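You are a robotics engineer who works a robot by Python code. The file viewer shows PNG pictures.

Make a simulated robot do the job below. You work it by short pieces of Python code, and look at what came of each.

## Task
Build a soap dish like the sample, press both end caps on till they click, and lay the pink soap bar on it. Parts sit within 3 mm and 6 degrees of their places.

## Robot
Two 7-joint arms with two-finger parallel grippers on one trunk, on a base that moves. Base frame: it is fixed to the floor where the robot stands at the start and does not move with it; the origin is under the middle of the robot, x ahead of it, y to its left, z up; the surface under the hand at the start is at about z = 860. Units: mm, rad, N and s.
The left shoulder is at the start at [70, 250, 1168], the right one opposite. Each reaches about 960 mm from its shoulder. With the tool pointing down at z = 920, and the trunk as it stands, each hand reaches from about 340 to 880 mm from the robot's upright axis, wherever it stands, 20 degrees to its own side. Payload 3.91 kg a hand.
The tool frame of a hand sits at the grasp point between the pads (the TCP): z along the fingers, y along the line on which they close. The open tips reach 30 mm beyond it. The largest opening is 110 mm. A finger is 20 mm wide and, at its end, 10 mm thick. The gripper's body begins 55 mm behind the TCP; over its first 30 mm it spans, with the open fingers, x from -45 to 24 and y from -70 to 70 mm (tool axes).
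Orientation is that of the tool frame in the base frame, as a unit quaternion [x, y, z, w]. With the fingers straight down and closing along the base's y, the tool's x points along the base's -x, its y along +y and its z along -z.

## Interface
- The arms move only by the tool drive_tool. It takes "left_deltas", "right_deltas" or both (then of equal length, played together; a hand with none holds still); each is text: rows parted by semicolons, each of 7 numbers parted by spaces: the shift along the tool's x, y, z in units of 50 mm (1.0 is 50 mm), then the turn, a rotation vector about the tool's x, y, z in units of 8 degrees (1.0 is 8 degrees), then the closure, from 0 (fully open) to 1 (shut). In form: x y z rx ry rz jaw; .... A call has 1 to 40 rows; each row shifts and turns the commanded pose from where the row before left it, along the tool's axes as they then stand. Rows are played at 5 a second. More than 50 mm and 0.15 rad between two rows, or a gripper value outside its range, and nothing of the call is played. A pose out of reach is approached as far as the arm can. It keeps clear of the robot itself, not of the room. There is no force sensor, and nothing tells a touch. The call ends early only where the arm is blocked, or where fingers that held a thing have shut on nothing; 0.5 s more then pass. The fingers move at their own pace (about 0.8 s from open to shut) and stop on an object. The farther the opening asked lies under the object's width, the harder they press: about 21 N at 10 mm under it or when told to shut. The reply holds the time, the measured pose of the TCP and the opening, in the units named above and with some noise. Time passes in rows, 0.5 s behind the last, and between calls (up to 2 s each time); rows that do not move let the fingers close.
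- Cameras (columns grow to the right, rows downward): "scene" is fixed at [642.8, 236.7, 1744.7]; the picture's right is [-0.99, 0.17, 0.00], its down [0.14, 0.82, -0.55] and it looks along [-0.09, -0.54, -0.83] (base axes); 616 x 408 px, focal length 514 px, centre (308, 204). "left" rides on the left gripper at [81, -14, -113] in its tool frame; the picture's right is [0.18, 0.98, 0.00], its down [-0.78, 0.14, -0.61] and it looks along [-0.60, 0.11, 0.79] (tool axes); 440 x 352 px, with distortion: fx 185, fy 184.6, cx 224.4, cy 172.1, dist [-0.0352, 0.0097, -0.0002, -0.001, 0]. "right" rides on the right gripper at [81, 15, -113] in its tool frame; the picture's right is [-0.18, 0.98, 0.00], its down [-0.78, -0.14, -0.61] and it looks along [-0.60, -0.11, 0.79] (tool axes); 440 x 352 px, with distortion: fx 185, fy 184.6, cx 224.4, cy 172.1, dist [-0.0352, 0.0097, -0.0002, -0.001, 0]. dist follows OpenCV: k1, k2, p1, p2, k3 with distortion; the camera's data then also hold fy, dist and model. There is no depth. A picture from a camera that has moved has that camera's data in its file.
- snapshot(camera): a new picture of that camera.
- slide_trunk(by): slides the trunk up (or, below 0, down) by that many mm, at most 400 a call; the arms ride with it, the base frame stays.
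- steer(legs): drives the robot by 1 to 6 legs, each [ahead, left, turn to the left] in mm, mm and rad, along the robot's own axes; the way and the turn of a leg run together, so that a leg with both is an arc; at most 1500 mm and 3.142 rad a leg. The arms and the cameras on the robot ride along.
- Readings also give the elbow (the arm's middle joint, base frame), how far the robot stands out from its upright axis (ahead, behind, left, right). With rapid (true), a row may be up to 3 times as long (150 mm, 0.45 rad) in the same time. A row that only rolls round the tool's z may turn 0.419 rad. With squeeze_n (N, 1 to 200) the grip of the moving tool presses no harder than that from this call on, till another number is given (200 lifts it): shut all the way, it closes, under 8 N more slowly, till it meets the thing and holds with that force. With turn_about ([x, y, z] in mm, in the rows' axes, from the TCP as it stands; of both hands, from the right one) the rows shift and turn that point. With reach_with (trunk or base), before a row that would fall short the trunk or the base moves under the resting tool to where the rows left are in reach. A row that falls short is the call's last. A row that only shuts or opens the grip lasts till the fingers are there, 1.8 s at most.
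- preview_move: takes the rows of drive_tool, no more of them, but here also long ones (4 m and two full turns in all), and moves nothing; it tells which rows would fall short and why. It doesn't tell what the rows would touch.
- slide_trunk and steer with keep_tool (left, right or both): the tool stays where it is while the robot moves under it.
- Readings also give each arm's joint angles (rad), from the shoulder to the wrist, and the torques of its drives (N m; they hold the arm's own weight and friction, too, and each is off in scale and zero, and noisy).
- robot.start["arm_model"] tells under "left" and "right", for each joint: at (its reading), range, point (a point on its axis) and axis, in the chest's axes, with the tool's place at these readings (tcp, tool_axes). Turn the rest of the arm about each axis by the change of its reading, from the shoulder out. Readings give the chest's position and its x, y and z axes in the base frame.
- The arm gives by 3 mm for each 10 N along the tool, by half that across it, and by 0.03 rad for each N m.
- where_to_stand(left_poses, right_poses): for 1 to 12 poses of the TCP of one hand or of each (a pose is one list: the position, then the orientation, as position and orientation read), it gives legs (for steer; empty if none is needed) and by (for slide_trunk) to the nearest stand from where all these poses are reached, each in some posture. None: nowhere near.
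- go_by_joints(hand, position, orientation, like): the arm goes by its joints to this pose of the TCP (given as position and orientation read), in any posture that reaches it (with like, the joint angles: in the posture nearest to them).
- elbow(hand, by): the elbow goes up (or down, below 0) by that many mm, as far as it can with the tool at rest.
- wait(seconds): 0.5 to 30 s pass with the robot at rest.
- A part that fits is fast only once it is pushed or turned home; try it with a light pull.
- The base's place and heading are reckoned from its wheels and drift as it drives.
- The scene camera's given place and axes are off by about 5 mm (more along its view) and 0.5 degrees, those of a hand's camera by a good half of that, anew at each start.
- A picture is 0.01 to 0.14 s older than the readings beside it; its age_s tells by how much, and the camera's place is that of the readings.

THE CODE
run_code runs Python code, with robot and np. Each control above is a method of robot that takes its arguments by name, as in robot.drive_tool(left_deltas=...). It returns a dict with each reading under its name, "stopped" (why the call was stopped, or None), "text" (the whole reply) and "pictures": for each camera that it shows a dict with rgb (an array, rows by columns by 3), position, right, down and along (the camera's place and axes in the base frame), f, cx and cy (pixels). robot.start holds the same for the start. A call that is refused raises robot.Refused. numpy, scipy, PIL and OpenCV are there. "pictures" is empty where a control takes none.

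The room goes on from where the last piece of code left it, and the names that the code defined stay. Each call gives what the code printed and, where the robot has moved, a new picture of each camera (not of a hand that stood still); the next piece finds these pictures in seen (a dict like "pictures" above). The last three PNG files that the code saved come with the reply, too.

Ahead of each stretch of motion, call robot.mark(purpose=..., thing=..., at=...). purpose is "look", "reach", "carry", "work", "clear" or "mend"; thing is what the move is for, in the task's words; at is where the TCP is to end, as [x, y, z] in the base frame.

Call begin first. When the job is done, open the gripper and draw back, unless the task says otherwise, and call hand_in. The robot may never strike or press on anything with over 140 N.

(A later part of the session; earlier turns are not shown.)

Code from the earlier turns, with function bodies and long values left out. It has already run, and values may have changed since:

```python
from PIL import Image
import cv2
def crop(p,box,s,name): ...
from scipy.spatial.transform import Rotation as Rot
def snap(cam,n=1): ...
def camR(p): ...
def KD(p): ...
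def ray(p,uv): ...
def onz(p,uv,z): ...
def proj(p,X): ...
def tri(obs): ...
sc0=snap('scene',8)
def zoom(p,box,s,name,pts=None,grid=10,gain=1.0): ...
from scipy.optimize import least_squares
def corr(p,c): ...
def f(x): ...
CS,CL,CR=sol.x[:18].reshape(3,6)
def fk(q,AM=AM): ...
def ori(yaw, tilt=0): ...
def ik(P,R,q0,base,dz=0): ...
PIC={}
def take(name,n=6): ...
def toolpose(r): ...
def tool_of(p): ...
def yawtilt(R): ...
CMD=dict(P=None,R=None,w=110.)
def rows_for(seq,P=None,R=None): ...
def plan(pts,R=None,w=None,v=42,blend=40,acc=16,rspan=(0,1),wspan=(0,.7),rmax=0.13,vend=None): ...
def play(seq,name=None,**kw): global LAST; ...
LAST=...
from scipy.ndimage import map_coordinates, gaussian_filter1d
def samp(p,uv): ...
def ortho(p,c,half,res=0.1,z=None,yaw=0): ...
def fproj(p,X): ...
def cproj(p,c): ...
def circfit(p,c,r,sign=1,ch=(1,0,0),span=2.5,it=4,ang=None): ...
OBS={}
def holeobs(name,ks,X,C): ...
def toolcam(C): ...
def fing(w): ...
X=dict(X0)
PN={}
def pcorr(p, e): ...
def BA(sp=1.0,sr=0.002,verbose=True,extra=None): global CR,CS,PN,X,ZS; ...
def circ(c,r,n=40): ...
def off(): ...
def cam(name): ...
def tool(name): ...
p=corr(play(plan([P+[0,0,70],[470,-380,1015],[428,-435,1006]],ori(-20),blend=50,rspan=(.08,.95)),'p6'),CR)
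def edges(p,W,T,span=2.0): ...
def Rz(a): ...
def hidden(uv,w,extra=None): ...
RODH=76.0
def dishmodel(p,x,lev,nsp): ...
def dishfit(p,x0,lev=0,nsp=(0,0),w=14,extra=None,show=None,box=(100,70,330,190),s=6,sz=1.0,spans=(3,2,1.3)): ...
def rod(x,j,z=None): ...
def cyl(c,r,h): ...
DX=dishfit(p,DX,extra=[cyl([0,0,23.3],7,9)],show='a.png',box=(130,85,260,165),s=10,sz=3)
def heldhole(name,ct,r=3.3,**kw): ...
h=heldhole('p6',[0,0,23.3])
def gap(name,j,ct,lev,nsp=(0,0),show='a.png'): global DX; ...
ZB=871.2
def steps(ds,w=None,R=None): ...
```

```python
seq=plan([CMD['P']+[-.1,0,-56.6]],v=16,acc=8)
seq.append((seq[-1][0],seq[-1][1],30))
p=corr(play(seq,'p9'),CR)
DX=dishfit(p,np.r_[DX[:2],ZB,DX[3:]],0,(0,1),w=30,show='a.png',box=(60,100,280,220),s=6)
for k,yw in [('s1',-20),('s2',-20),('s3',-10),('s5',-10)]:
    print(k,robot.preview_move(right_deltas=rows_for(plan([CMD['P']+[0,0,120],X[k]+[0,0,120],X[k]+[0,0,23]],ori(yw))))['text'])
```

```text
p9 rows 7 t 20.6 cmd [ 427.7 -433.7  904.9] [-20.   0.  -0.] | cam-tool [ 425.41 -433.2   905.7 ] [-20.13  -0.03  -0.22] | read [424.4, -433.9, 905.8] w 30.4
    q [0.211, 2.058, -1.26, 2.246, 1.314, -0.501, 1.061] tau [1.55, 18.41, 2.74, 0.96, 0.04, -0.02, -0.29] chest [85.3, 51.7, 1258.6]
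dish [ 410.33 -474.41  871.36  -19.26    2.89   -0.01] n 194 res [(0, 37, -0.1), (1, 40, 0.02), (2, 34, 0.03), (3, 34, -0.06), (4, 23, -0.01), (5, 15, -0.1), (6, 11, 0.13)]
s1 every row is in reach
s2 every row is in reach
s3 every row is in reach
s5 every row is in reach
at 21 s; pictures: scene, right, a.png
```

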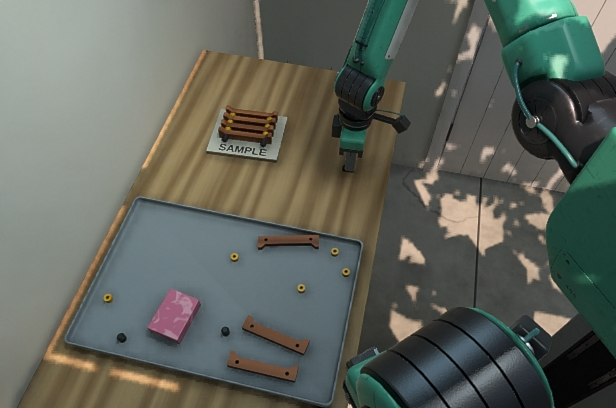

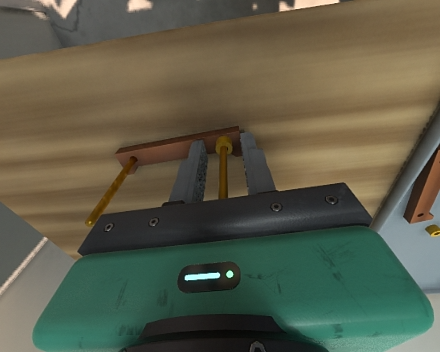

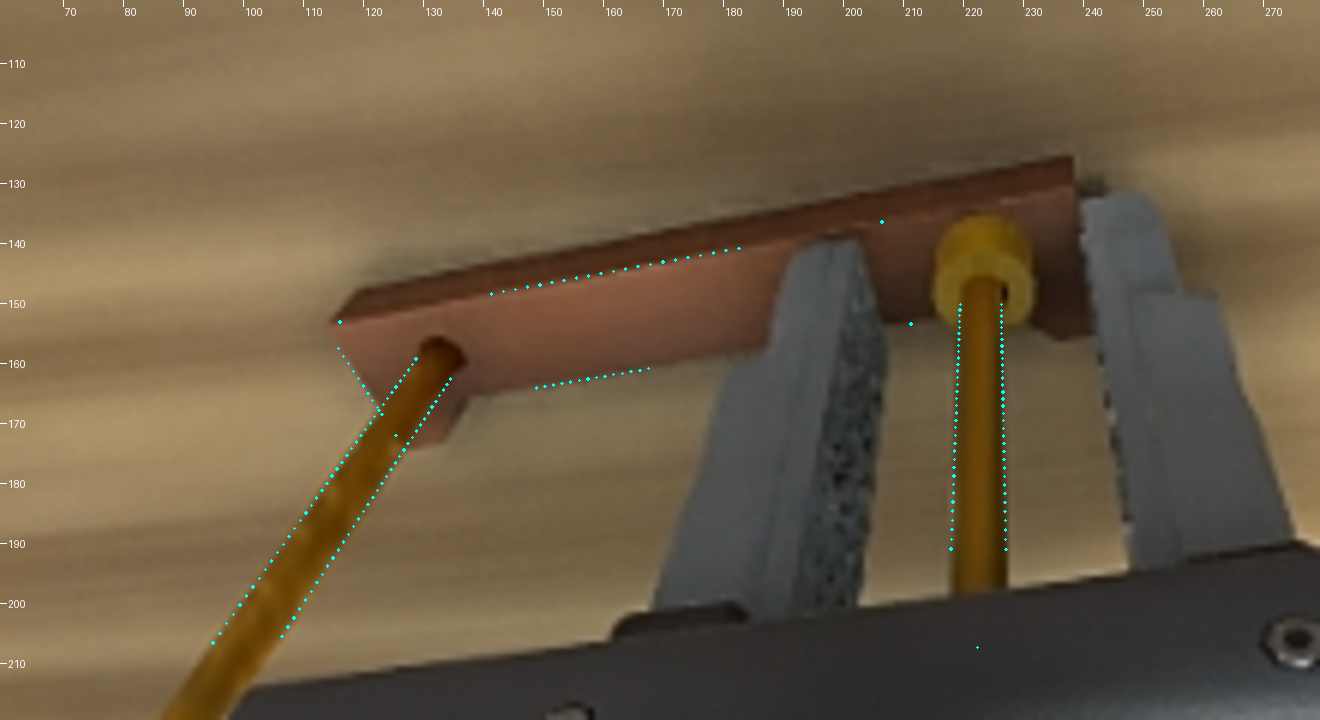

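```python
BA(sp=.7,sr=.001,verbose=False)
m=(X['h1a']+X['h1b'])/2; yaw1=np.degrees(np.arctan2(*(X['h1b']-X['h1a'])[1::-1])); print(m,yaw1,np.linalg.norm(X['h1b']-X['h1a']))
ims=[ortho(cam(n),m,(120,45),0.2,yaw=yaw1) for n in ['p1','p4']]+[ortho(corr(sc0,CS),m,(120,45),0.2,yaw=yaw1)]
ims=[np.ascontiguousarray(np.clip(i*1.4,0,255).astype(np.uint8)) for i in ims]
for i in ims:
    for y in(-9,-14,-24,-30): cv2.line(i,(550,225-5*y),(650,225-5*y),(255,255,255),1)
Image.fromarray(np.vstack(ims)).save('a.png')
```

```text
cost 19.307771842497996 CR [ 0.59  0.03 -0.04 -0.04  0.22  0.19] [0.3  0.35 0.91 0.1  0.09 0.09] Z [874.33 875.97 870.71 874.65   2.7   -0.  ] [1.09 1.08 1.5  1.36 0.52 1.  ]
[ 589.48 -264.65  875.97] -8.96211240596923 88.28224284122966
at 21 s; pictures: a.png
```

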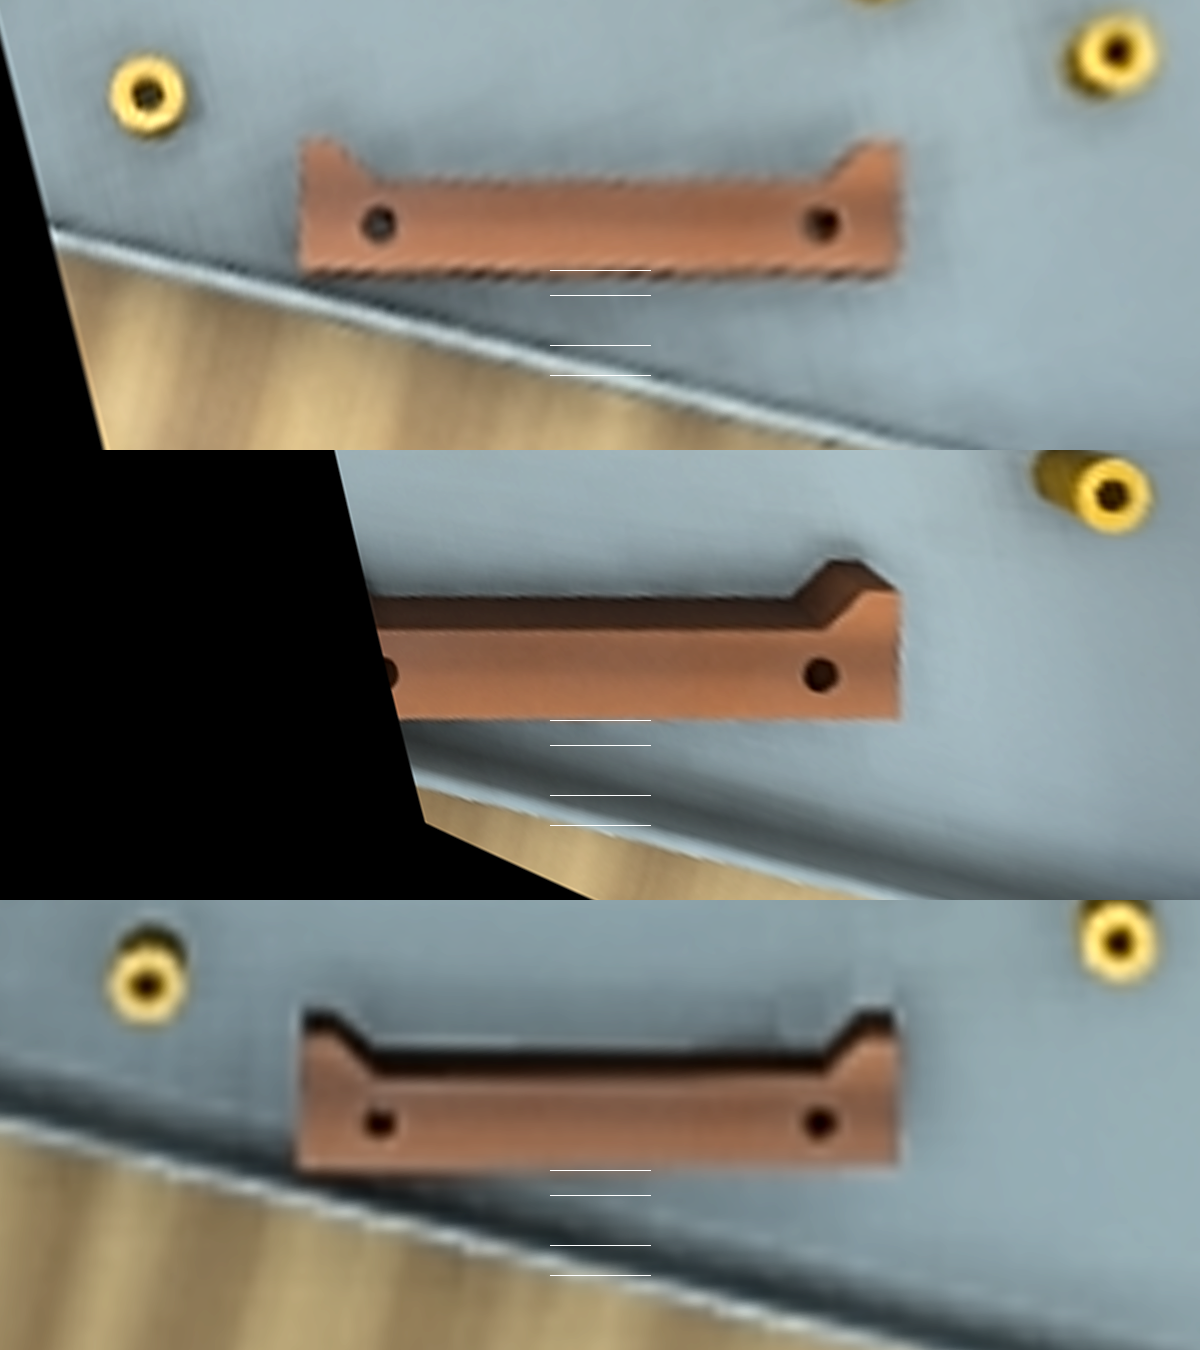

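```python
def leave_to(k,yaw,w,thing,name,zup=1015,hover=42,P1=None):
    o=off();P=CMD['P'].copy();T=X[k] if P1 is None else P1
    seq=plan([[P[0],P[1],zup],np.r_[T[:2],975]+o,T+[0,0,hover]+o],ori(yaw),w=w,blend=30,rspan=(.3,.9),wspan=(.35,.45))
    robot.mark(purpose='reach',thing=thing,at=list(map(float,T+[0,0,23])))
    return play(seq,name)
def find(name,k):
    p=corr(PIC[name],CR);c,r,e=circfit(p,X[k],3.3);P,R=tool_of(PIC[name]);print('found',k,c,round(r,2),round(e,2),'vs map',c-X[k],'from tool',c-P)
    return c,(abs(r-3.3)<.25 and e<.25)
leave_to('s1',-21,25,'second spacer','p10')
c,ok=find('p10','s1')
zoom(PIC['p10'],(170,100,280,190),8,'a.png',pts=fproj(corr(PIC['p10'],CR),c),gain=1.2)
```

```text
p10 rows 12 t 23.6 cmd [ 506.34 -224.74  915.52] [-21.   0.  -0.] | cam-tool [ 503.62 -224.57  915.46] [-20.73   0.21  -0.21] | read [502.6, -226.0, 916.1] w 24.7
    q [-0.11, 1.335, -0.304, 2.368, 1.11, -1.464, 1.47] tau [6.49, 15.64, 5.38, 4.27, -0.09, 0.06, -0.14] chest [85.5, 51.9, 1258.3]
found s1 [ 503.85 -224.02  874.32] 3.34 0.11 vs map [-0.21  0.22  0.  ] from tool [  0.23   0.55 -41.13]
at 24 s; pictures: scene, right, a.png
```

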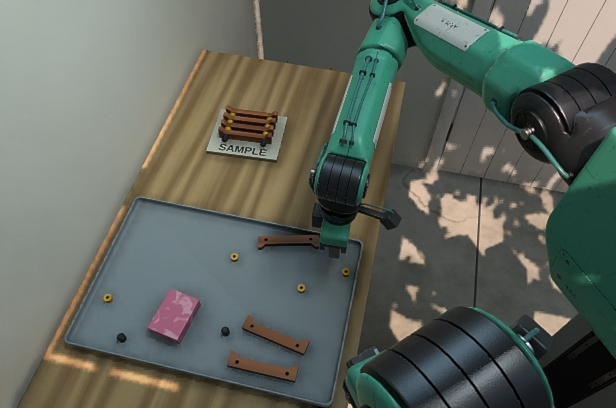

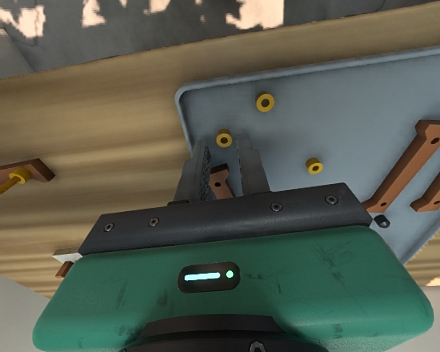

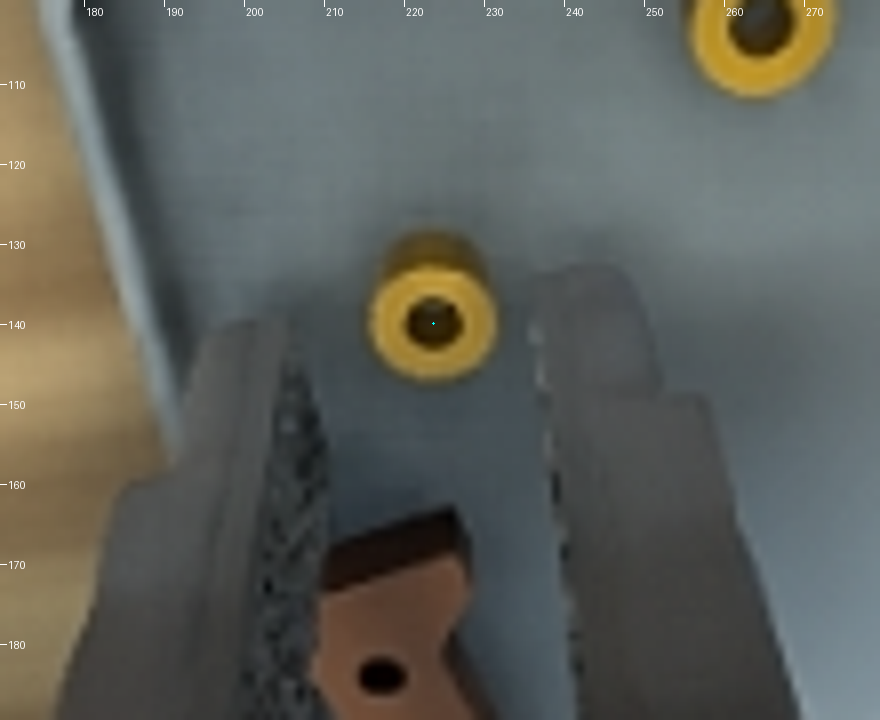

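```python
GONE={'s4','s4n'}
def locate(name,w,skip=(),add=True):
    """pose error of a picture from the holes on the tray"""
    p=corr(PIC[name],CR);O={}
    for k in X:
        if k[0] in 'sh' and k not in GONE and k not in skip:
            if ((X[k]-p['position'])@p['along'])<60: continue
            if hidden(fproj(p,circ(X[k],6,12)),w).any(): continue
            c,r,e=circfit(p,X[k],3.3)
            if abs(r-3.25)<.3 and e<.22 and np.linalg.norm(c-X[k])<3.5: O[k]=fproj(p,c)[0]
    if not O: return np.zeros(3)
    f=lambda e:np.r_[((fproj(corr(pcorr(PIC[name],e),CR),[X[k] for k in O])-np.array(list(O.values())))/.12).ravel(),e[:3]/.7,e[3:]/.001]
    e=least_squares(f,np.zeros(6),x_scale='jac').x;PN[name]=e
    if add:
        for k in O: OBS[(name,k)]=O[k]
    print('locate',name,list(O),e[:3]);return e[:3]
def grip(k,name0,name,depth=23.2):
    locate(name0,CMD['w']);p=cam(name0);c,r,e=circfit(p,X[k],3.3);P,R=tool(name0)
    assert abs(r-3.3)<.25 and e<.25,(r,e)
    seq=plan([CMD['P']+c+[0,0,depth]-P],acc=9);seq.append((seq[-1][0],seq[-1][1],0))
    play(seq,name,squeeze_n=14);GONE.add(k);locate(name,14);P,R=tool(name)
    ct=np.array([0,0,P[2]-X[k][2]]);h=heldhole(name,ct);print('in hand',h[1:])
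    assert 12<LAST['right_gripper_width']<15
    return h[1]
def carry_sp(j,ct,thing,name,lev):
    T=rod(np.r_[DX[:2],ZB,DX[3:]],j);R=ori(DX[3]);o=np.array([2.4,0,-.7]);P=CMD['P'].copy()
    E=T-R@(ct+[0,0,9])+o
    robot.mark(purpose='carry',thing=thing,at=[float(T[0]),float(T[1]),ZB+20*lev+33])
    return play(plan([[P[0],P[1],985],E+[0,0,55],E+[0,0,6]],R,blend=35,acc=13,rspan=(.08,.8)),name)
ct=grip('s1','p10','p11')
carry_sp(0,ct,'second spacer','p12',0)
d=gap('p12',0,ct,0,(0,1))
```

```text
locate p10 ['s1', 's2', 's3'] [ 0.18 -0.18  0.01]
p11 rows 4 t 25.7 cmd [ 506.58 -224.2   897.58] [-21.   0.  -0.] | cam-tool [ 503.05 -225.05  898.18] [-20.71   0.03  -0.1 ] | read [503.4, -224.7, 898.9] w 13.5
    q [-0.117, 1.306, -0.332, 2.344, 1.061, -1.45, 1.457] tau [6.37, 14.39, 5.6, 4.62, -0.01, 0.01, -0.31] chest [85.6, 52.1, 1258.3]
locate p11 ['s2'] [1.02 0.36 0.44]
in hand (array([-0.15, -0.07, 24.3 ]), np.float64(3.3307473431319012), np.float64(0.0830545458296098))
p12 rows 14 t 29.1 cmd [ 398.1  -515.83  985.8 ] [-19.26   0.    -0.  ] | cam-tool [ 395.61 -515.99  987.55] [-19.3    0.2   -0.15] | read [396.2, -516.0, 989.3] w 13.5
    q [0.476, 2.311, -1.447, 2.173, 1.854, -0.593, 0.36] tau [-3.17, 16.12, 3.62, -1.27, 0.0, -0.03, -0.2] chest [82.8, 50.0, 1255.9]
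dish [ 409.99 -475.13  871.    -19.08    2.9     0.03] n 258 res [(0, 40, 0.09), (1, 40, -0.12), (2, 38, -0.05), (3, 38, 0.08), (4, 34, 0.03), (5, 43, -0.09), (6, 11, -0.05), (7, 14, -0.12)]
held [-0.11 -0.16 24.3 ] 3.3 0.24 tip - part bottom [ 0.09 -0.49 -7.25]
at 29 s; pictures: scene, right, a.png
```

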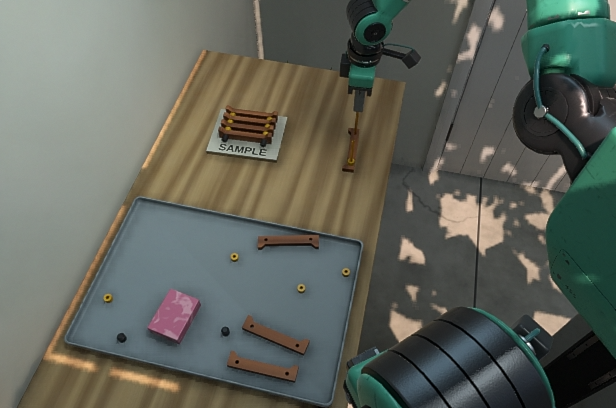

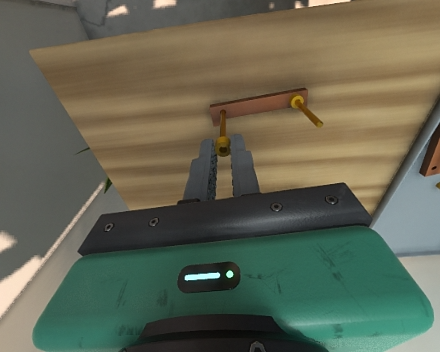

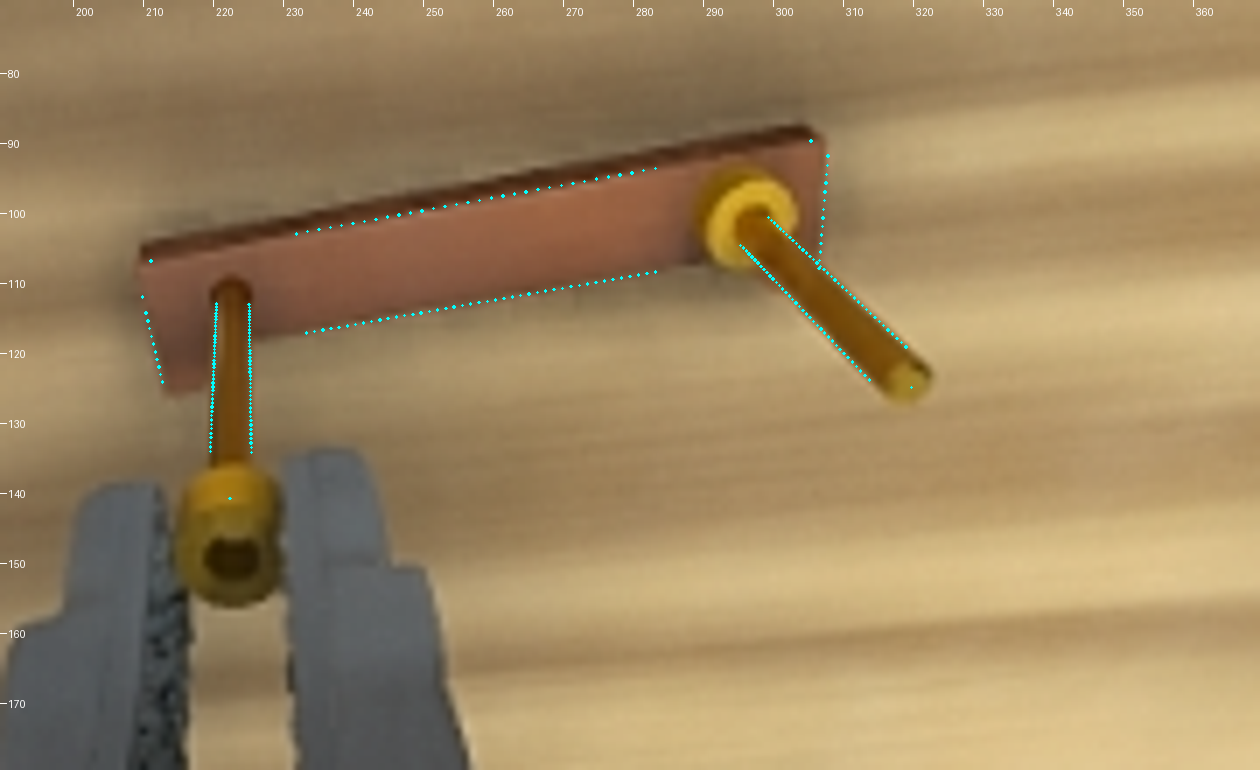

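```python
def thread(d,name):
    return play(steps([[d[0],d[1],d[2]+2.5],[0,0,-3.5],[0,0,-4],[0,0,-6],[0,0,-6]]),name)
def gap2(name,j,ct,lev,nsp):
    global DX
    p=corr(PIC[name],CR);x0=DX.copy();x0[2]=ZB
    DX=dishfit(p,x0,lev,nsp,extra=[cyl(ct,7,9)],show='a.png',box=(90,90,270,200) if j else (190,80,370,190),s=6,sz=.7)
    P,R=tool_of(PIC[name]);d=rod(DX,j,20*lev)-(P+R@(ct+[0,0,9]));print('seat - part bottom',d);return d
thread(d+[-.4,0,0],'p13')
d=gap2('p13',0,ct,0,(0,1))
```

```text
p13 rows 5 t 30.4 cmd [ 397.79 -516.32  961.55] [-19.26   0.    -0.  ] | cam-tool [ 396.09 -515.7   962.64] [-19.38   0.2   -0.09] | read [395.5, -516.9, 963.4] w 13.5
    q [0.447, 2.251, -1.471, 2.154, 1.792, -0.539, 0.414] tau [-2.92, 17.35, 3.69, -0.79, -0.16, 0.1, -0.25] chest [83.2, 49.8, 1255.9]
dish [ 410.24 -474.05  871.53  -19.13    2.85    0.04] n 227 res [(0, 24, -0.14), (1, 24, 0.16), (2, 38, 0.11), (3, 38, -0.02), (4, 34, 0.04), (5, 43, -0.06), (6, 12, 0.11), (7, 14, -0.08)]
seat - part bottom [ -0.26   0.21 -57.81]
at 30 s; pictures: scene, right, a.png
```

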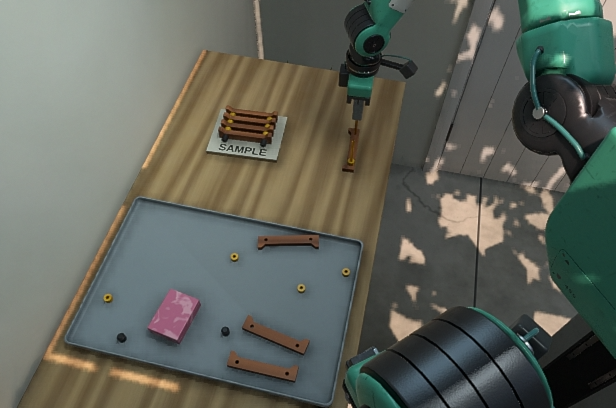

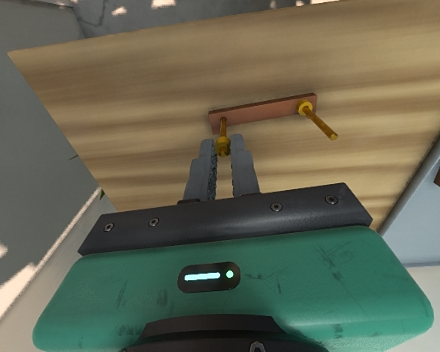

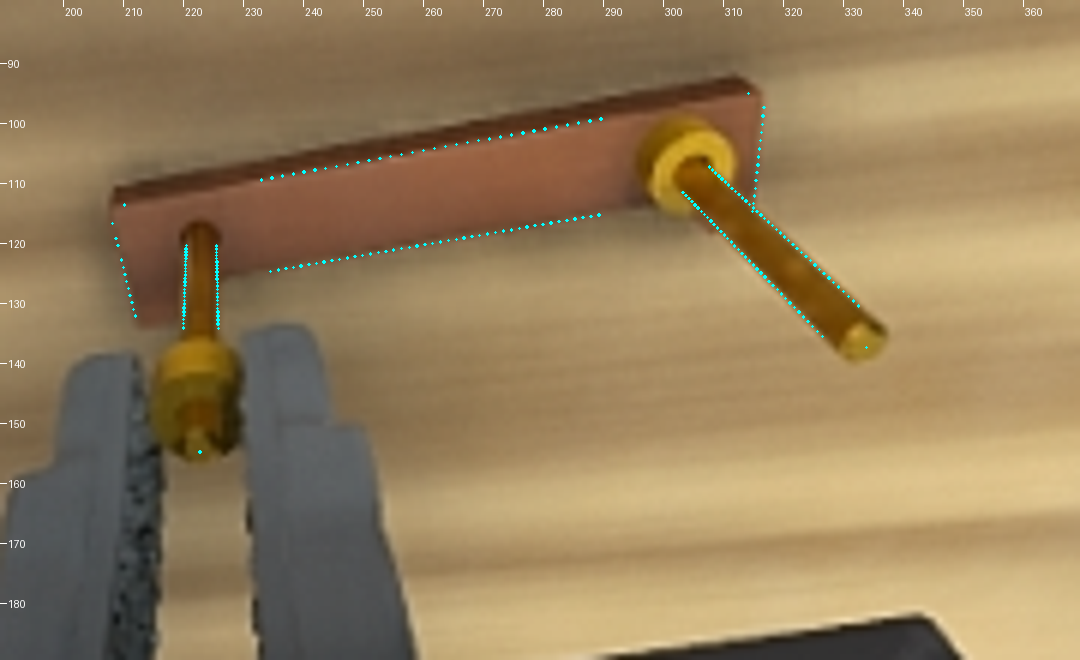

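```python
def seat(d,name,w=30):
    seq=plan([CMD['P']+d+[0,0,1.0]],v=16,acc=8);seq.append((seq[-1][0],seq[-1][1],w));return play(seq,name)
p=corr(seat(d,'p14'),CR)
DX=dishfit(p,np.r_[DX[:2],ZB,DX[3:]],0,(1,1),w=30,show='a.png',box=(170,90,400,210),s=5)
print(robot.preview_move(right_deltas=rows_for(plan([CMD['P']+[0,0,120],DX[:3]+[0,0,130],DX[:3]+[0,0,40]],ori(-109))))['text'])
leave_to(None,yaw1,25,'first slat','p15',P1=m+Rz(yaw1)@[2,1.5,0])
locate('p15',25)
P,R=tool('p15');print(R.T@(m-P))
zoom(PIC['p15'],(150,70,300,200),7,'b.png',pts=fproj(cam('p15'),[P+R@[x,y,P[2]-z] for x in(-10,0,10) for y in (-24,-12.5,12.5) for z in (879,)]),gain=1.2)
```

```text
p14 rows 7 t 32.1 cmd [ 397.53 -516.11  904.75] [-19.26   0.    -0.  ] | cam-tool [ 395.48 -517.43  905.99] [-19.42  -0.2    0.  ] | read [393.8, -516.7, 907.3] w 30.3
    q [0.38, 2.121, -1.517, 2.101, 1.63, -0.424, 0.564] tau [-1.99, 18.4, 2.55, -0.68, -0.09, 0.03, -0.19] chest [83.1, 49.9, 1255.8]
dish [ 410.44 -475.9   871.3   -19.53    2.94   -0.07] n 200 res [(0, 33, 0.02), (1, 34, -0.1), (2, 38, -0.03), (3, 37, 0.03), (4, 24, -0.05), (5, 20, -0.02), (7, 14, -0.12)]
every row is in reach
p15 rows 14 t 35.5 cmd [ 593.73 -262.17  916.73] [-8.96  0.    0.  ] | cam-tool [ 592.77 -262.54  918.16] [-9.04 -0.07 -0.19] | read [591.8, -263.6, 918.5] w 26.6
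    q [0.098, 1.304, -0.37, 2.117, 1.199, -1.491, 1.044] tau [8.89, 16.84, 7.26, 3.28, -0.01, 0.07, -0.33] chest [85.0, 51.1, 1258.6]
locate p15 ['h1b', 'h2b', 's3'] [-0.49  0.1  -1.23]
[ 2.47 -2.48 40.96]
at 35 s; pictures: scene, right, a.png, b.png
```

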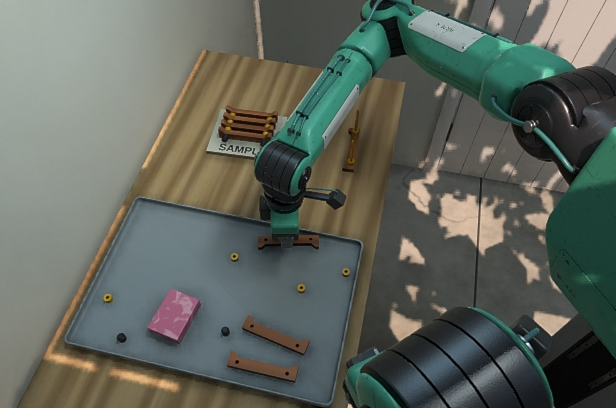

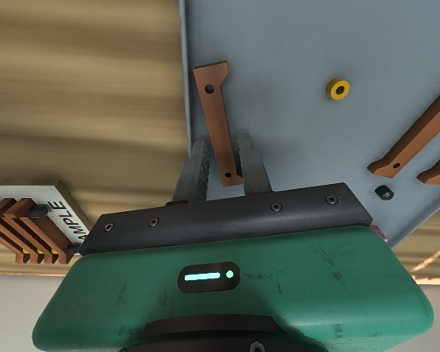

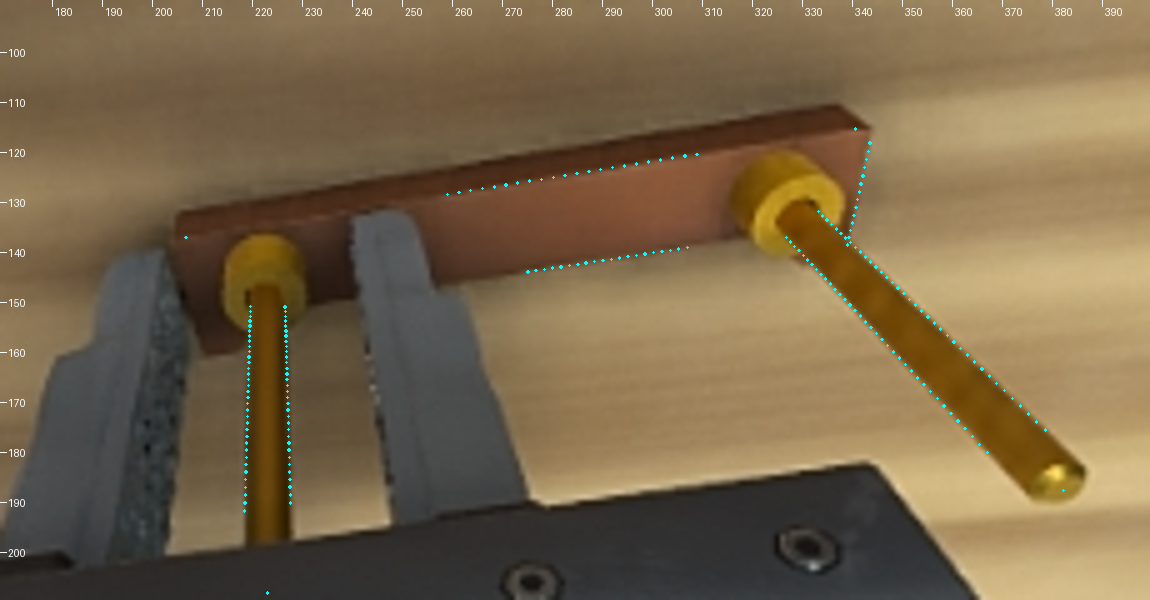

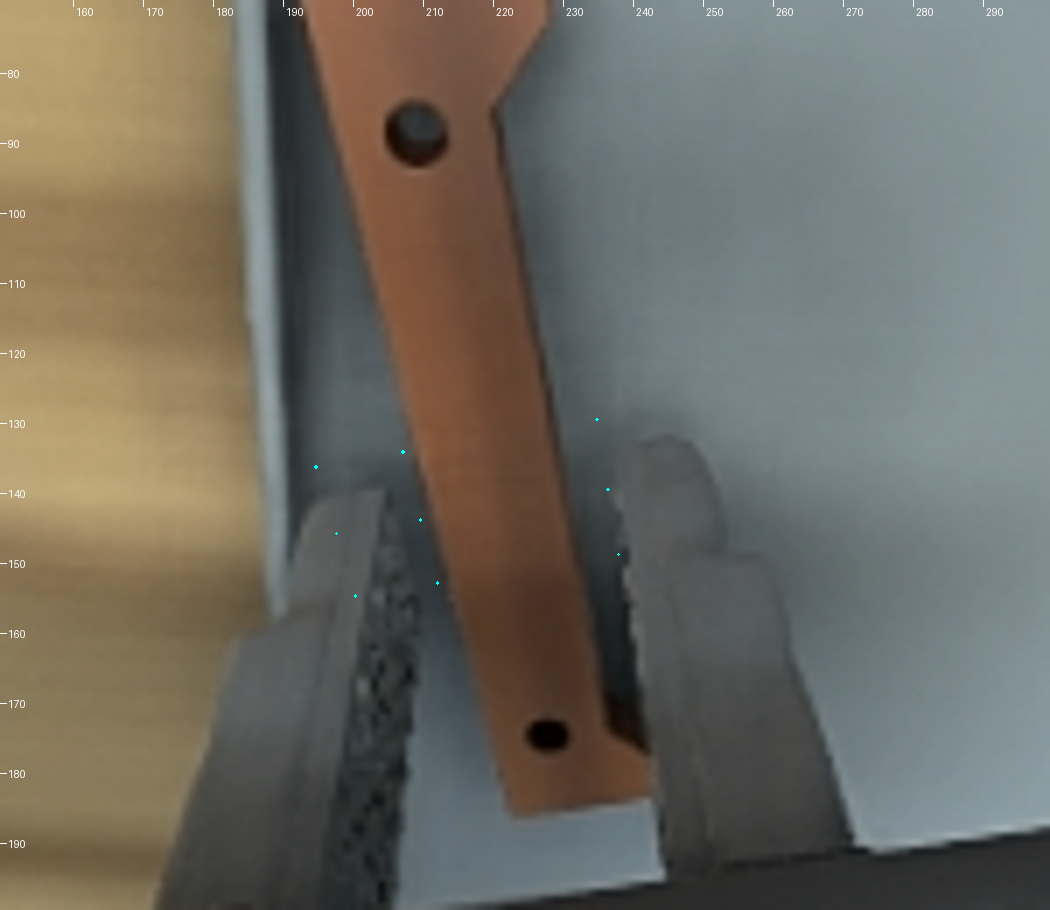

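```python
seq=plan([CMD['P']+R@[0,-.8,0]+[0,0,-19.2]],acc=9);seq.append((seq[-1][0],seq[-1][1],0))
play(seq,'p16',squeeze_n=20);GONE|={'h1a','h1b'};locate('p16',18);P,R=tool('p16');print('slat top depth',P[2]-m[2])
# held slat in the tool frame: x=[x,y,z,yaw,pitch,bias,hole radius]
def slatT(x): return Rot.from_euler('zy',x[3:5],degrees=True).as_matrix(),x[:3]
def slatmodel(x,hs):
    W=[];T=[];K=[];b=x[5]
    for xx in np.arange(-57,57.1,1.5): W.append([xx,-hs*(9+b),0]);T.append([1,0,0]);K.append(0)
    for xx in np.arange(-42,42.1,1.5): W.append([xx,hs*(9+b),0]);T.append([1,0,0]);K.append(1)
    for y in np.arange(-7,15.1,1): W.append([60+b,hs*y,0]);T.append([0,1,0]);K.append(2)
    for j,xx in enumerate((44,-44)):
        for t in np.linspace(0,2*np.pi,36,endpoint=False): W.append([xx+x[6]*np.cos(t),x[6]*np.sin(t),0]);T.append([-np.sin(t),np.cos(t),0]);K.append(3+j)
    R,o=slatT(x);return np.array(W)@R.T+o,np.array(T,float)@R.T,np.array(K)
def slatfit(name,x0,hs,show=None,sz=.4,sp=.15,spans=(4,2,1.3)):
    p=toolcam(CR);p['avg']=PIC[name]['avg'];p['rgb']=PIC[name]['rgb'];x=np.array(x0,float)
    for span in spans:
        W,T,K=slatmodel(x,hs);E,n,pk=edges(p,W,T,span)
        ok=((~hidden(fproj(p,W),20))|(K==4))&(pk>6)
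        f=lambda x:np.r_[((fproj(p,slatmodel(x,hs)[0])-E)*n).sum(1)[ok],(x[2]-x0[2])/sz*.4,(x[4]-x0[4])/sp*.4,x[5]*5]
        so=least_squares(f,x,loss='soft_l1',f_scale=.3);x=so.x
    r=so.fun[:-3]
    print('slat',x,'res',[(k,int((K[ok]==k).sum()),round(float(np.median(r[K[ok]==k])),2),round(float(np.std(r[K[ok]==k])),2)) for k in range(5) if (K[ok]==k).any()])
    if show: zoom(p,(170,60,280,205),7,show,pts=fproj(p,slatmodel(x,hs)[0])[ok],gain=1.4)
    return x
def slat0(name,m):
    P,R=tool(name);up=R.T@[0,0,1];c=R.T@(m-P)
    return np.array([c[0],0,c[2],0,np.degrees(-up[0]),0,3.35])
SL=slatfit('p16',slat0('p16',m),1,'a.png');print(slat0('p16',m))
slatfit('p16',slat0('p16',m),1,sz=10,sp=10)
```

```text
p16 rows 4 t 36.8 cmd [ 593.6  -262.96  897.53] [-8.96  0.    0.  ] | cam-tool [ 591.12 -263.36  899.34] [-9.02  0.07 -0.14] | read [590.0, -263.8, 898.8] w 17.2
    q [0.08, 1.281, -0.391, 2.096, 1.164, -1.463, 1.033] tau [8.08, 15.46, 7.62, 3.85, -0.06, -0.03, -0.34] chest [84.9, 51.2, 1258.6]
locate p16 ['h2b', 's3'] [ 0.14  0.12 -1.44]
slat top depth 21.93116303833108
slat [ 1.34  0.12 21.66 -0.08 -0.16 -0.08  3.47] res [(0, 50, -0.01, 0.12), (1, 17, -0.66, 0.73), (2, 23, -0.13, 0.16), (3, 36, 0.11, 0.17), (4, 36, -0.15, 0.11)]
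[ 1.5   0.   21.94  0.   -0.09  0.    3.35]
slat [ 1.14  0.06 22.19 -0.14 -0.63 -0.03  3.48] res [(0, 49, -0.0, 0.12), (1, 17, -0.65, 0.74), (2, 23, -0.13, 0.17), (3, 36, 0.11, 0.14), (4, 36, -0.18, 0.1)]
at 37 s; pictures: scene, right, a.png
```

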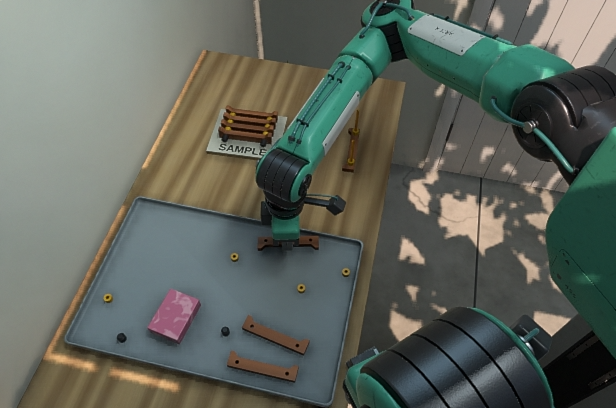

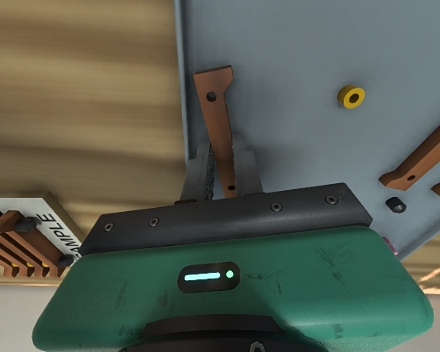

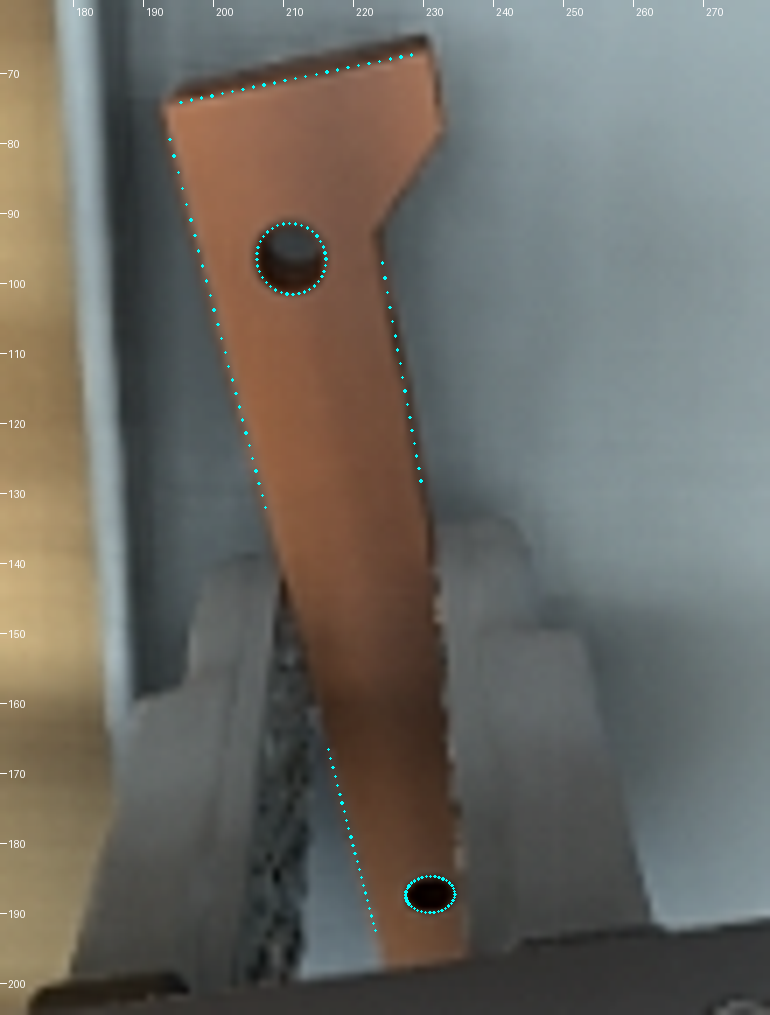

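```python
def carry_sl(hs,thing,name,lev):
    T=np.r_[DX[:2],ZB+RODH];R=ori(DX[3]-90*hs+SL[3]);o=np.array([2.4,0.3,-1.2]);P=CMD['P'].copy()
    E=T-R@(SL[:3]+[0,0,11])+o
    robot.mark(purpose='carry',thing=thing,at=[float(T[0]),float(T[1]),ZB+20*lev+42])
    seq=plan([[P[0],P[1],995],E+[0,0,55],E+[0,0,7]],R,blend=35,acc=13,rspan=(.1,.88))
    t=robot.preview_move(right_deltas=rows_for(seq))['text'];assert t.startswith('every'),t
    return play(seq,name)
carry_sl(1,'first slat','p17',0)
SL=slatfit('p17',SL,1)
def outline(x,z,step=2.):
    V=np.array([[-9,-60],[-9,60],[17,60],[17,53],[9,45],[9,-45],[17,-53],[17,-60],[-9,-60]],float);W=[];T=[];K=[]
    for k,(a,b) in enumerate(zip(V[:-1],V[1:])):
        L=np.linalg.norm(b-a)
        for t in np.arange(1.5,L-1.4,step): W.append([*(a+(b-a)*t/L),z]);T.append([*((b-a)/L),0]);K.append(k)
    R=Rz(x[3]);return np.array(W)@R.T+x[:3],np.array(T)@R.T,np.array(K)
p=corr(PIC['p17'],CR)
zoom(p,(180,50,260,150),11,'a.png',pts=fproj(p,outline(DX,0)[0]),gain=1.3)
zoom(snap('scene',8),(320,80,390,180),11,'b.png',gain=1.5)
```

```text
p17 rows 21 t 41.4 cmd [ 412.28 -476.82  985.66] [-109.61    0.      0.  ] | cam-tool [ 409.77 -477.4   988.54] [-109.7    -0.2     0.18] | read [409.9, -478.4, 988.3] w 17.2
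    q [0.356, 2.304, -1.333, 2.25, 1.784, -0.538, 2.108] tau [-1.35, 16.01, 2.94, -0.76, -0.13, 0.1, -0.4] chest [83.8, 50.4, 1257.2]
slat [ 1.35 -0.15 21.74 -0.08 -0.16 -0.32  3.48] res [(0, 48, 0.06, 0.31), (1, 17, 0.22, 0.55), (2, 23, -0.09, 0.15), (3, 36, 0.11, 0.46), (4, 36, -0.2, 0.12)]
at 41 s; pictures: scene, right, a.png, b.png
```

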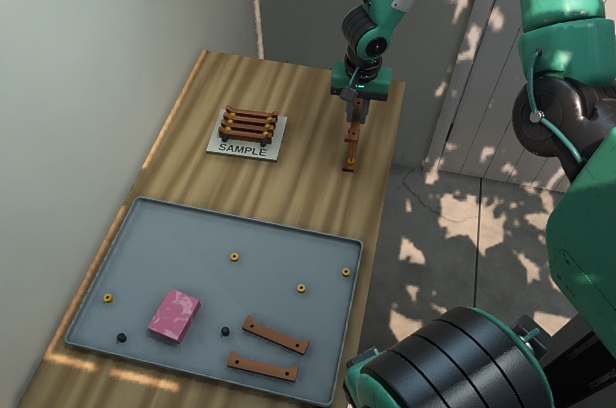

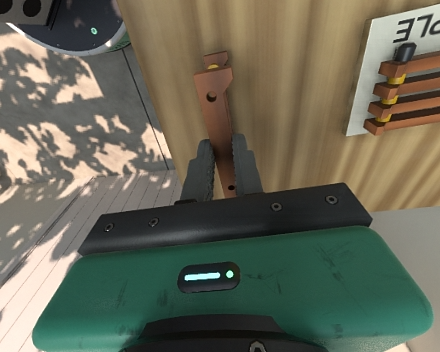

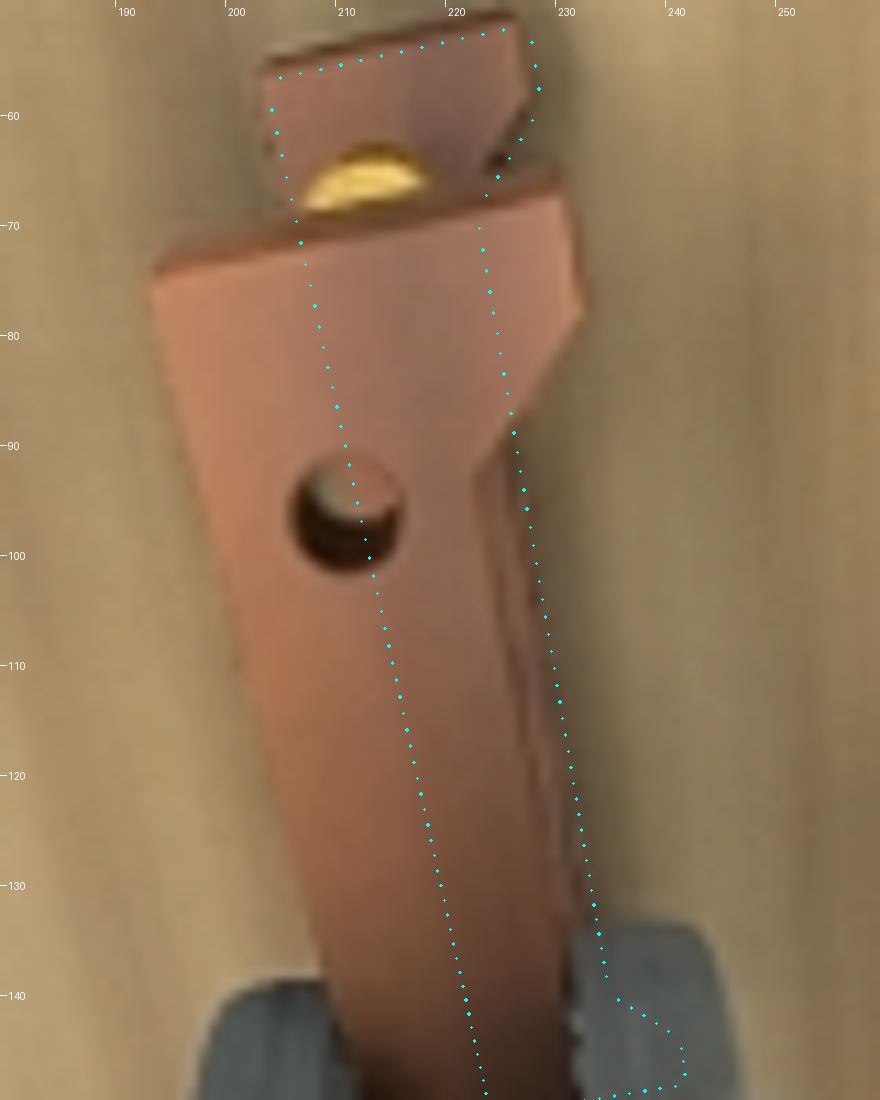

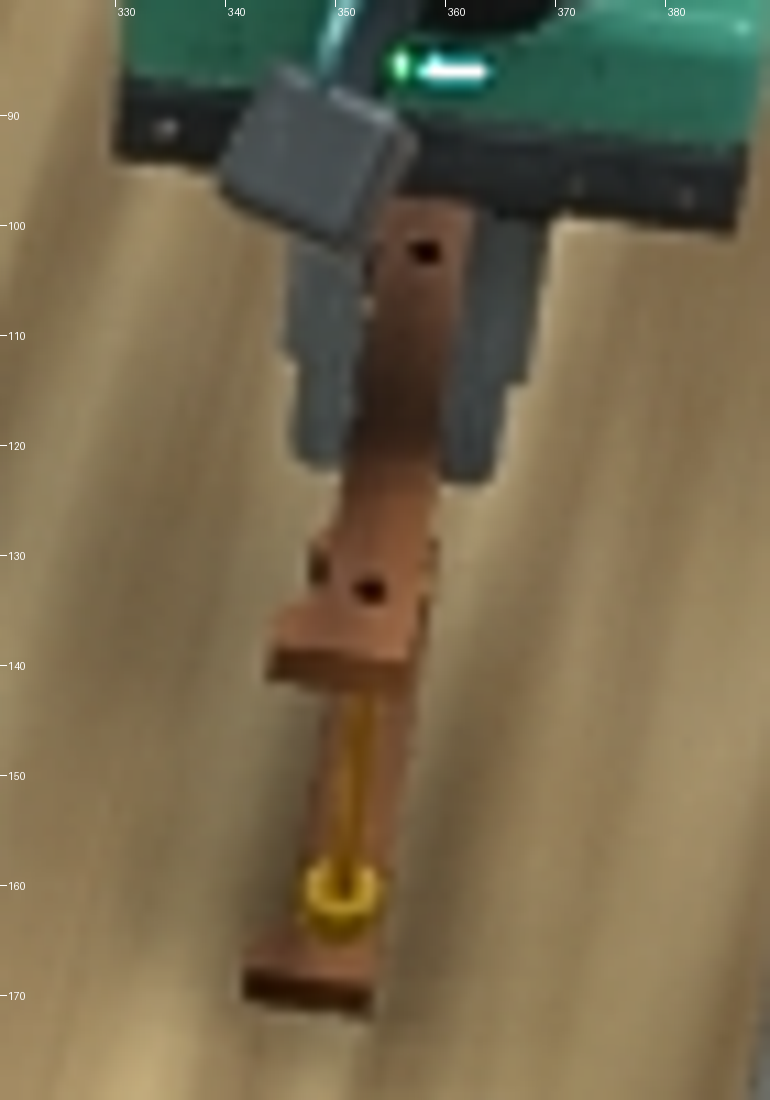

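```python
def slatmask(x,hs,uv,grow=1.2):
    tc=toolcam(CR);R,o=slatT(x);hid=np.zeros(len(uv),bool)
    for V in([[60,-9],[60,9],[-60,9],[-60,-9]],[[60,9],[60,17],[53,17],[45,9]],[[-60,9],[-60,17],[-53,17],[-45,9]]):
        B=np.array([[a,hs*b,z] for a,b in V for z in(0,11)])@R.T+o
        H=cv2.convexHull(fproj(tc,B).astype(np.float32))
        hid|=np.array([cv2.pointPolygonTest(H,(float(u),float(v)),True)>-grow for u,v in uv])
    return hid
def gap_sl(name,hs,lev,show='a.png'):
    p=corr(PIC[name],CR);x0=np.r_[DX[:2],ZB,DX[3],0];x=x0.copy()
    def mod(x):
        W,T,K=outline(x,20*lev,.8);N=np.c_[-T[:,1],T[:,0],0*T[:,0]];return W+N*x[4],T,K
    for span in(2,1.5,1.1):
        W,T,K=mod(x);E,n,pk=edges(p,W,T,span);uv=fproj(p,W)
        ok=~hidden(uv,18)&~slatmask(SL,hs,uv)&(pk>4)&(uv[:,1]<135)
        wt=np.where(K==4,.4,1)
        f=lambda x:np.r_[(wt*((fproj(p,mod(x)[0])-E)*n).sum(1))[ok],(x[2]-x0[2])*1.5,(x[3]-x0[3])/.15,x[4]*3]
        so=least_squares(f,x,loss='soft_l1',f_scale=.3);x=so.x
    r=so.fun[:-3]/wt[ok]
    print('base',x,[(k,int((K[ok]==k).sum()),round(float(np.median(r[K[ok]==k])),2)) for k in range(8) if (K[ok]==k).any()])
    P,R=tool_of(PIC[name]);Rs,o=slatT(SL);H=[P+R@(o+Rs@[s*hs*44,0,11]) for s in(-1,1)]
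    d=[rod(x,j)-H[j] for j in(0,1)];dy=x[3]+90-np.degrees(np.arctan2(*(H[1]-H[0])[1::-1]))
    print('tip - hole',d,'dyaw',dy)
    zoom(p,(185,45,250,125),12,show,pts=fproj(p,mod(x)[0])[ok],gain=1.3)
    return (d[0]+d[1])/2,dy
SL[1]=0.03
d,dy=gap_sl('p17',1,0)
s=corr(snap('scene',10),CS);P,R=tool_of(PIC['p17']);Rs,o=slatT(SL)
for sg in(-1,1):
    h=P+R@(o+Rs@[sg*44,0,0]);print('scene hole minus model',circfit(s,h,3.3,span=3.5)[0]-h)
h=rod(DX,1,9);print('scene spacer minus model',circfit(s,h,7,sign=-1,ch=(0,1,-1),span=4,ang=np.r_[np.linspace(-70,10,10),np.linspace(130,210,10)])[0]-h)
```

```text
base [ 409.64 -474.54  871.19  -19.69   -0.43] [(0, 13, -0.09), (1, 29, -0.0), (2, 6, 0.08), (3, 8, 0.11), (4, 61, -0.23)]
tip - hole [array([-0.72,  1.79, -8.88]), array([-0.61,  1.76, -8.33])] dyaw -0.0786070191916366
scene hole minus model [0.45 0.1  0.  ]
scene hole minus model [0.65 0.32 0.  ]
scene spacer minus model [-0.07  0.96  0.  ]
at 41 s; pictures: a.png
```

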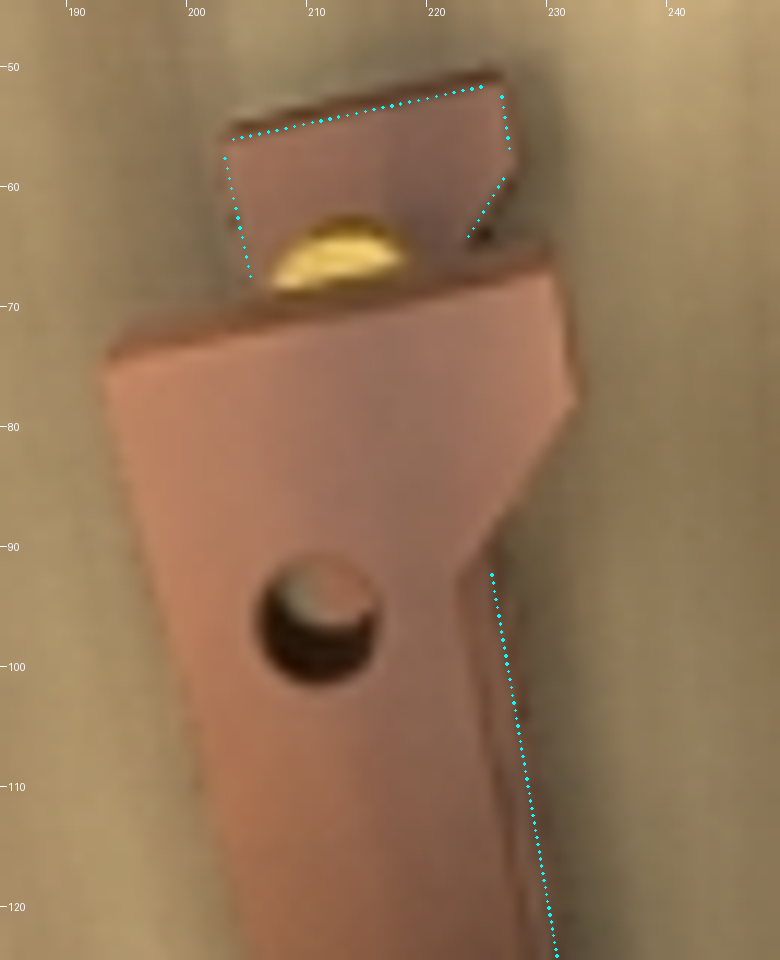

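```python
play(steps([[-.65,1.4,-3],[0,0,-3],[0,0,-3],[0,0,-4],[0,0,-5],[0,0,-6]]),'p18')
slatfit('p18',SL,1,sz=3,sp=3)
d,dy=gap_sl('p18',1,0)
zoom(PIC['p18'],(170,50,280,205),6,'b.png',gain=1.4)
```

```text
p18 rows 6 t 43.0 cmd [ 411.63 -475.42  961.66] [-109.61    0.      0.  ] | cam-tool [ 409.75 -475.2   963.02] [-109.62   -0.16    0.05] | read [408.6, -474.9, 964.0] w 17.2
    q [0.307, 2.246, -1.344, 2.241, 1.688, -0.482, 2.201] tau [-0.28, 17.0, 2.71, -0.34, -0.01, 0.06, -0.31] chest [84.1, 50.2, 1257.2]
slat [ 1.13  0.02 21.98  0.06  0.3  -0.01  3.32] res [(0, 44, -0.06, 0.28), (1, 17, -1.09, 0.58), (2, 23, -0.19, 0.16), (3, 36, 0.38, 0.74), (4, 36, -0.2, 0.3)]
base [ 411.02 -474.67  871.16  -19.51   -0.14] [(0, 7, -0.07), (1, 29, -0.03), (2, 6, -0.72), (4, 57, 0.17)]
tip - hole [array([ 0.82, -0.61, 16.64]), array([ 0.78, -0.6 , 17.13])] dyaw 0.028636633707620263
at 43 s; pictures: scene, right, a.png, b.png
```

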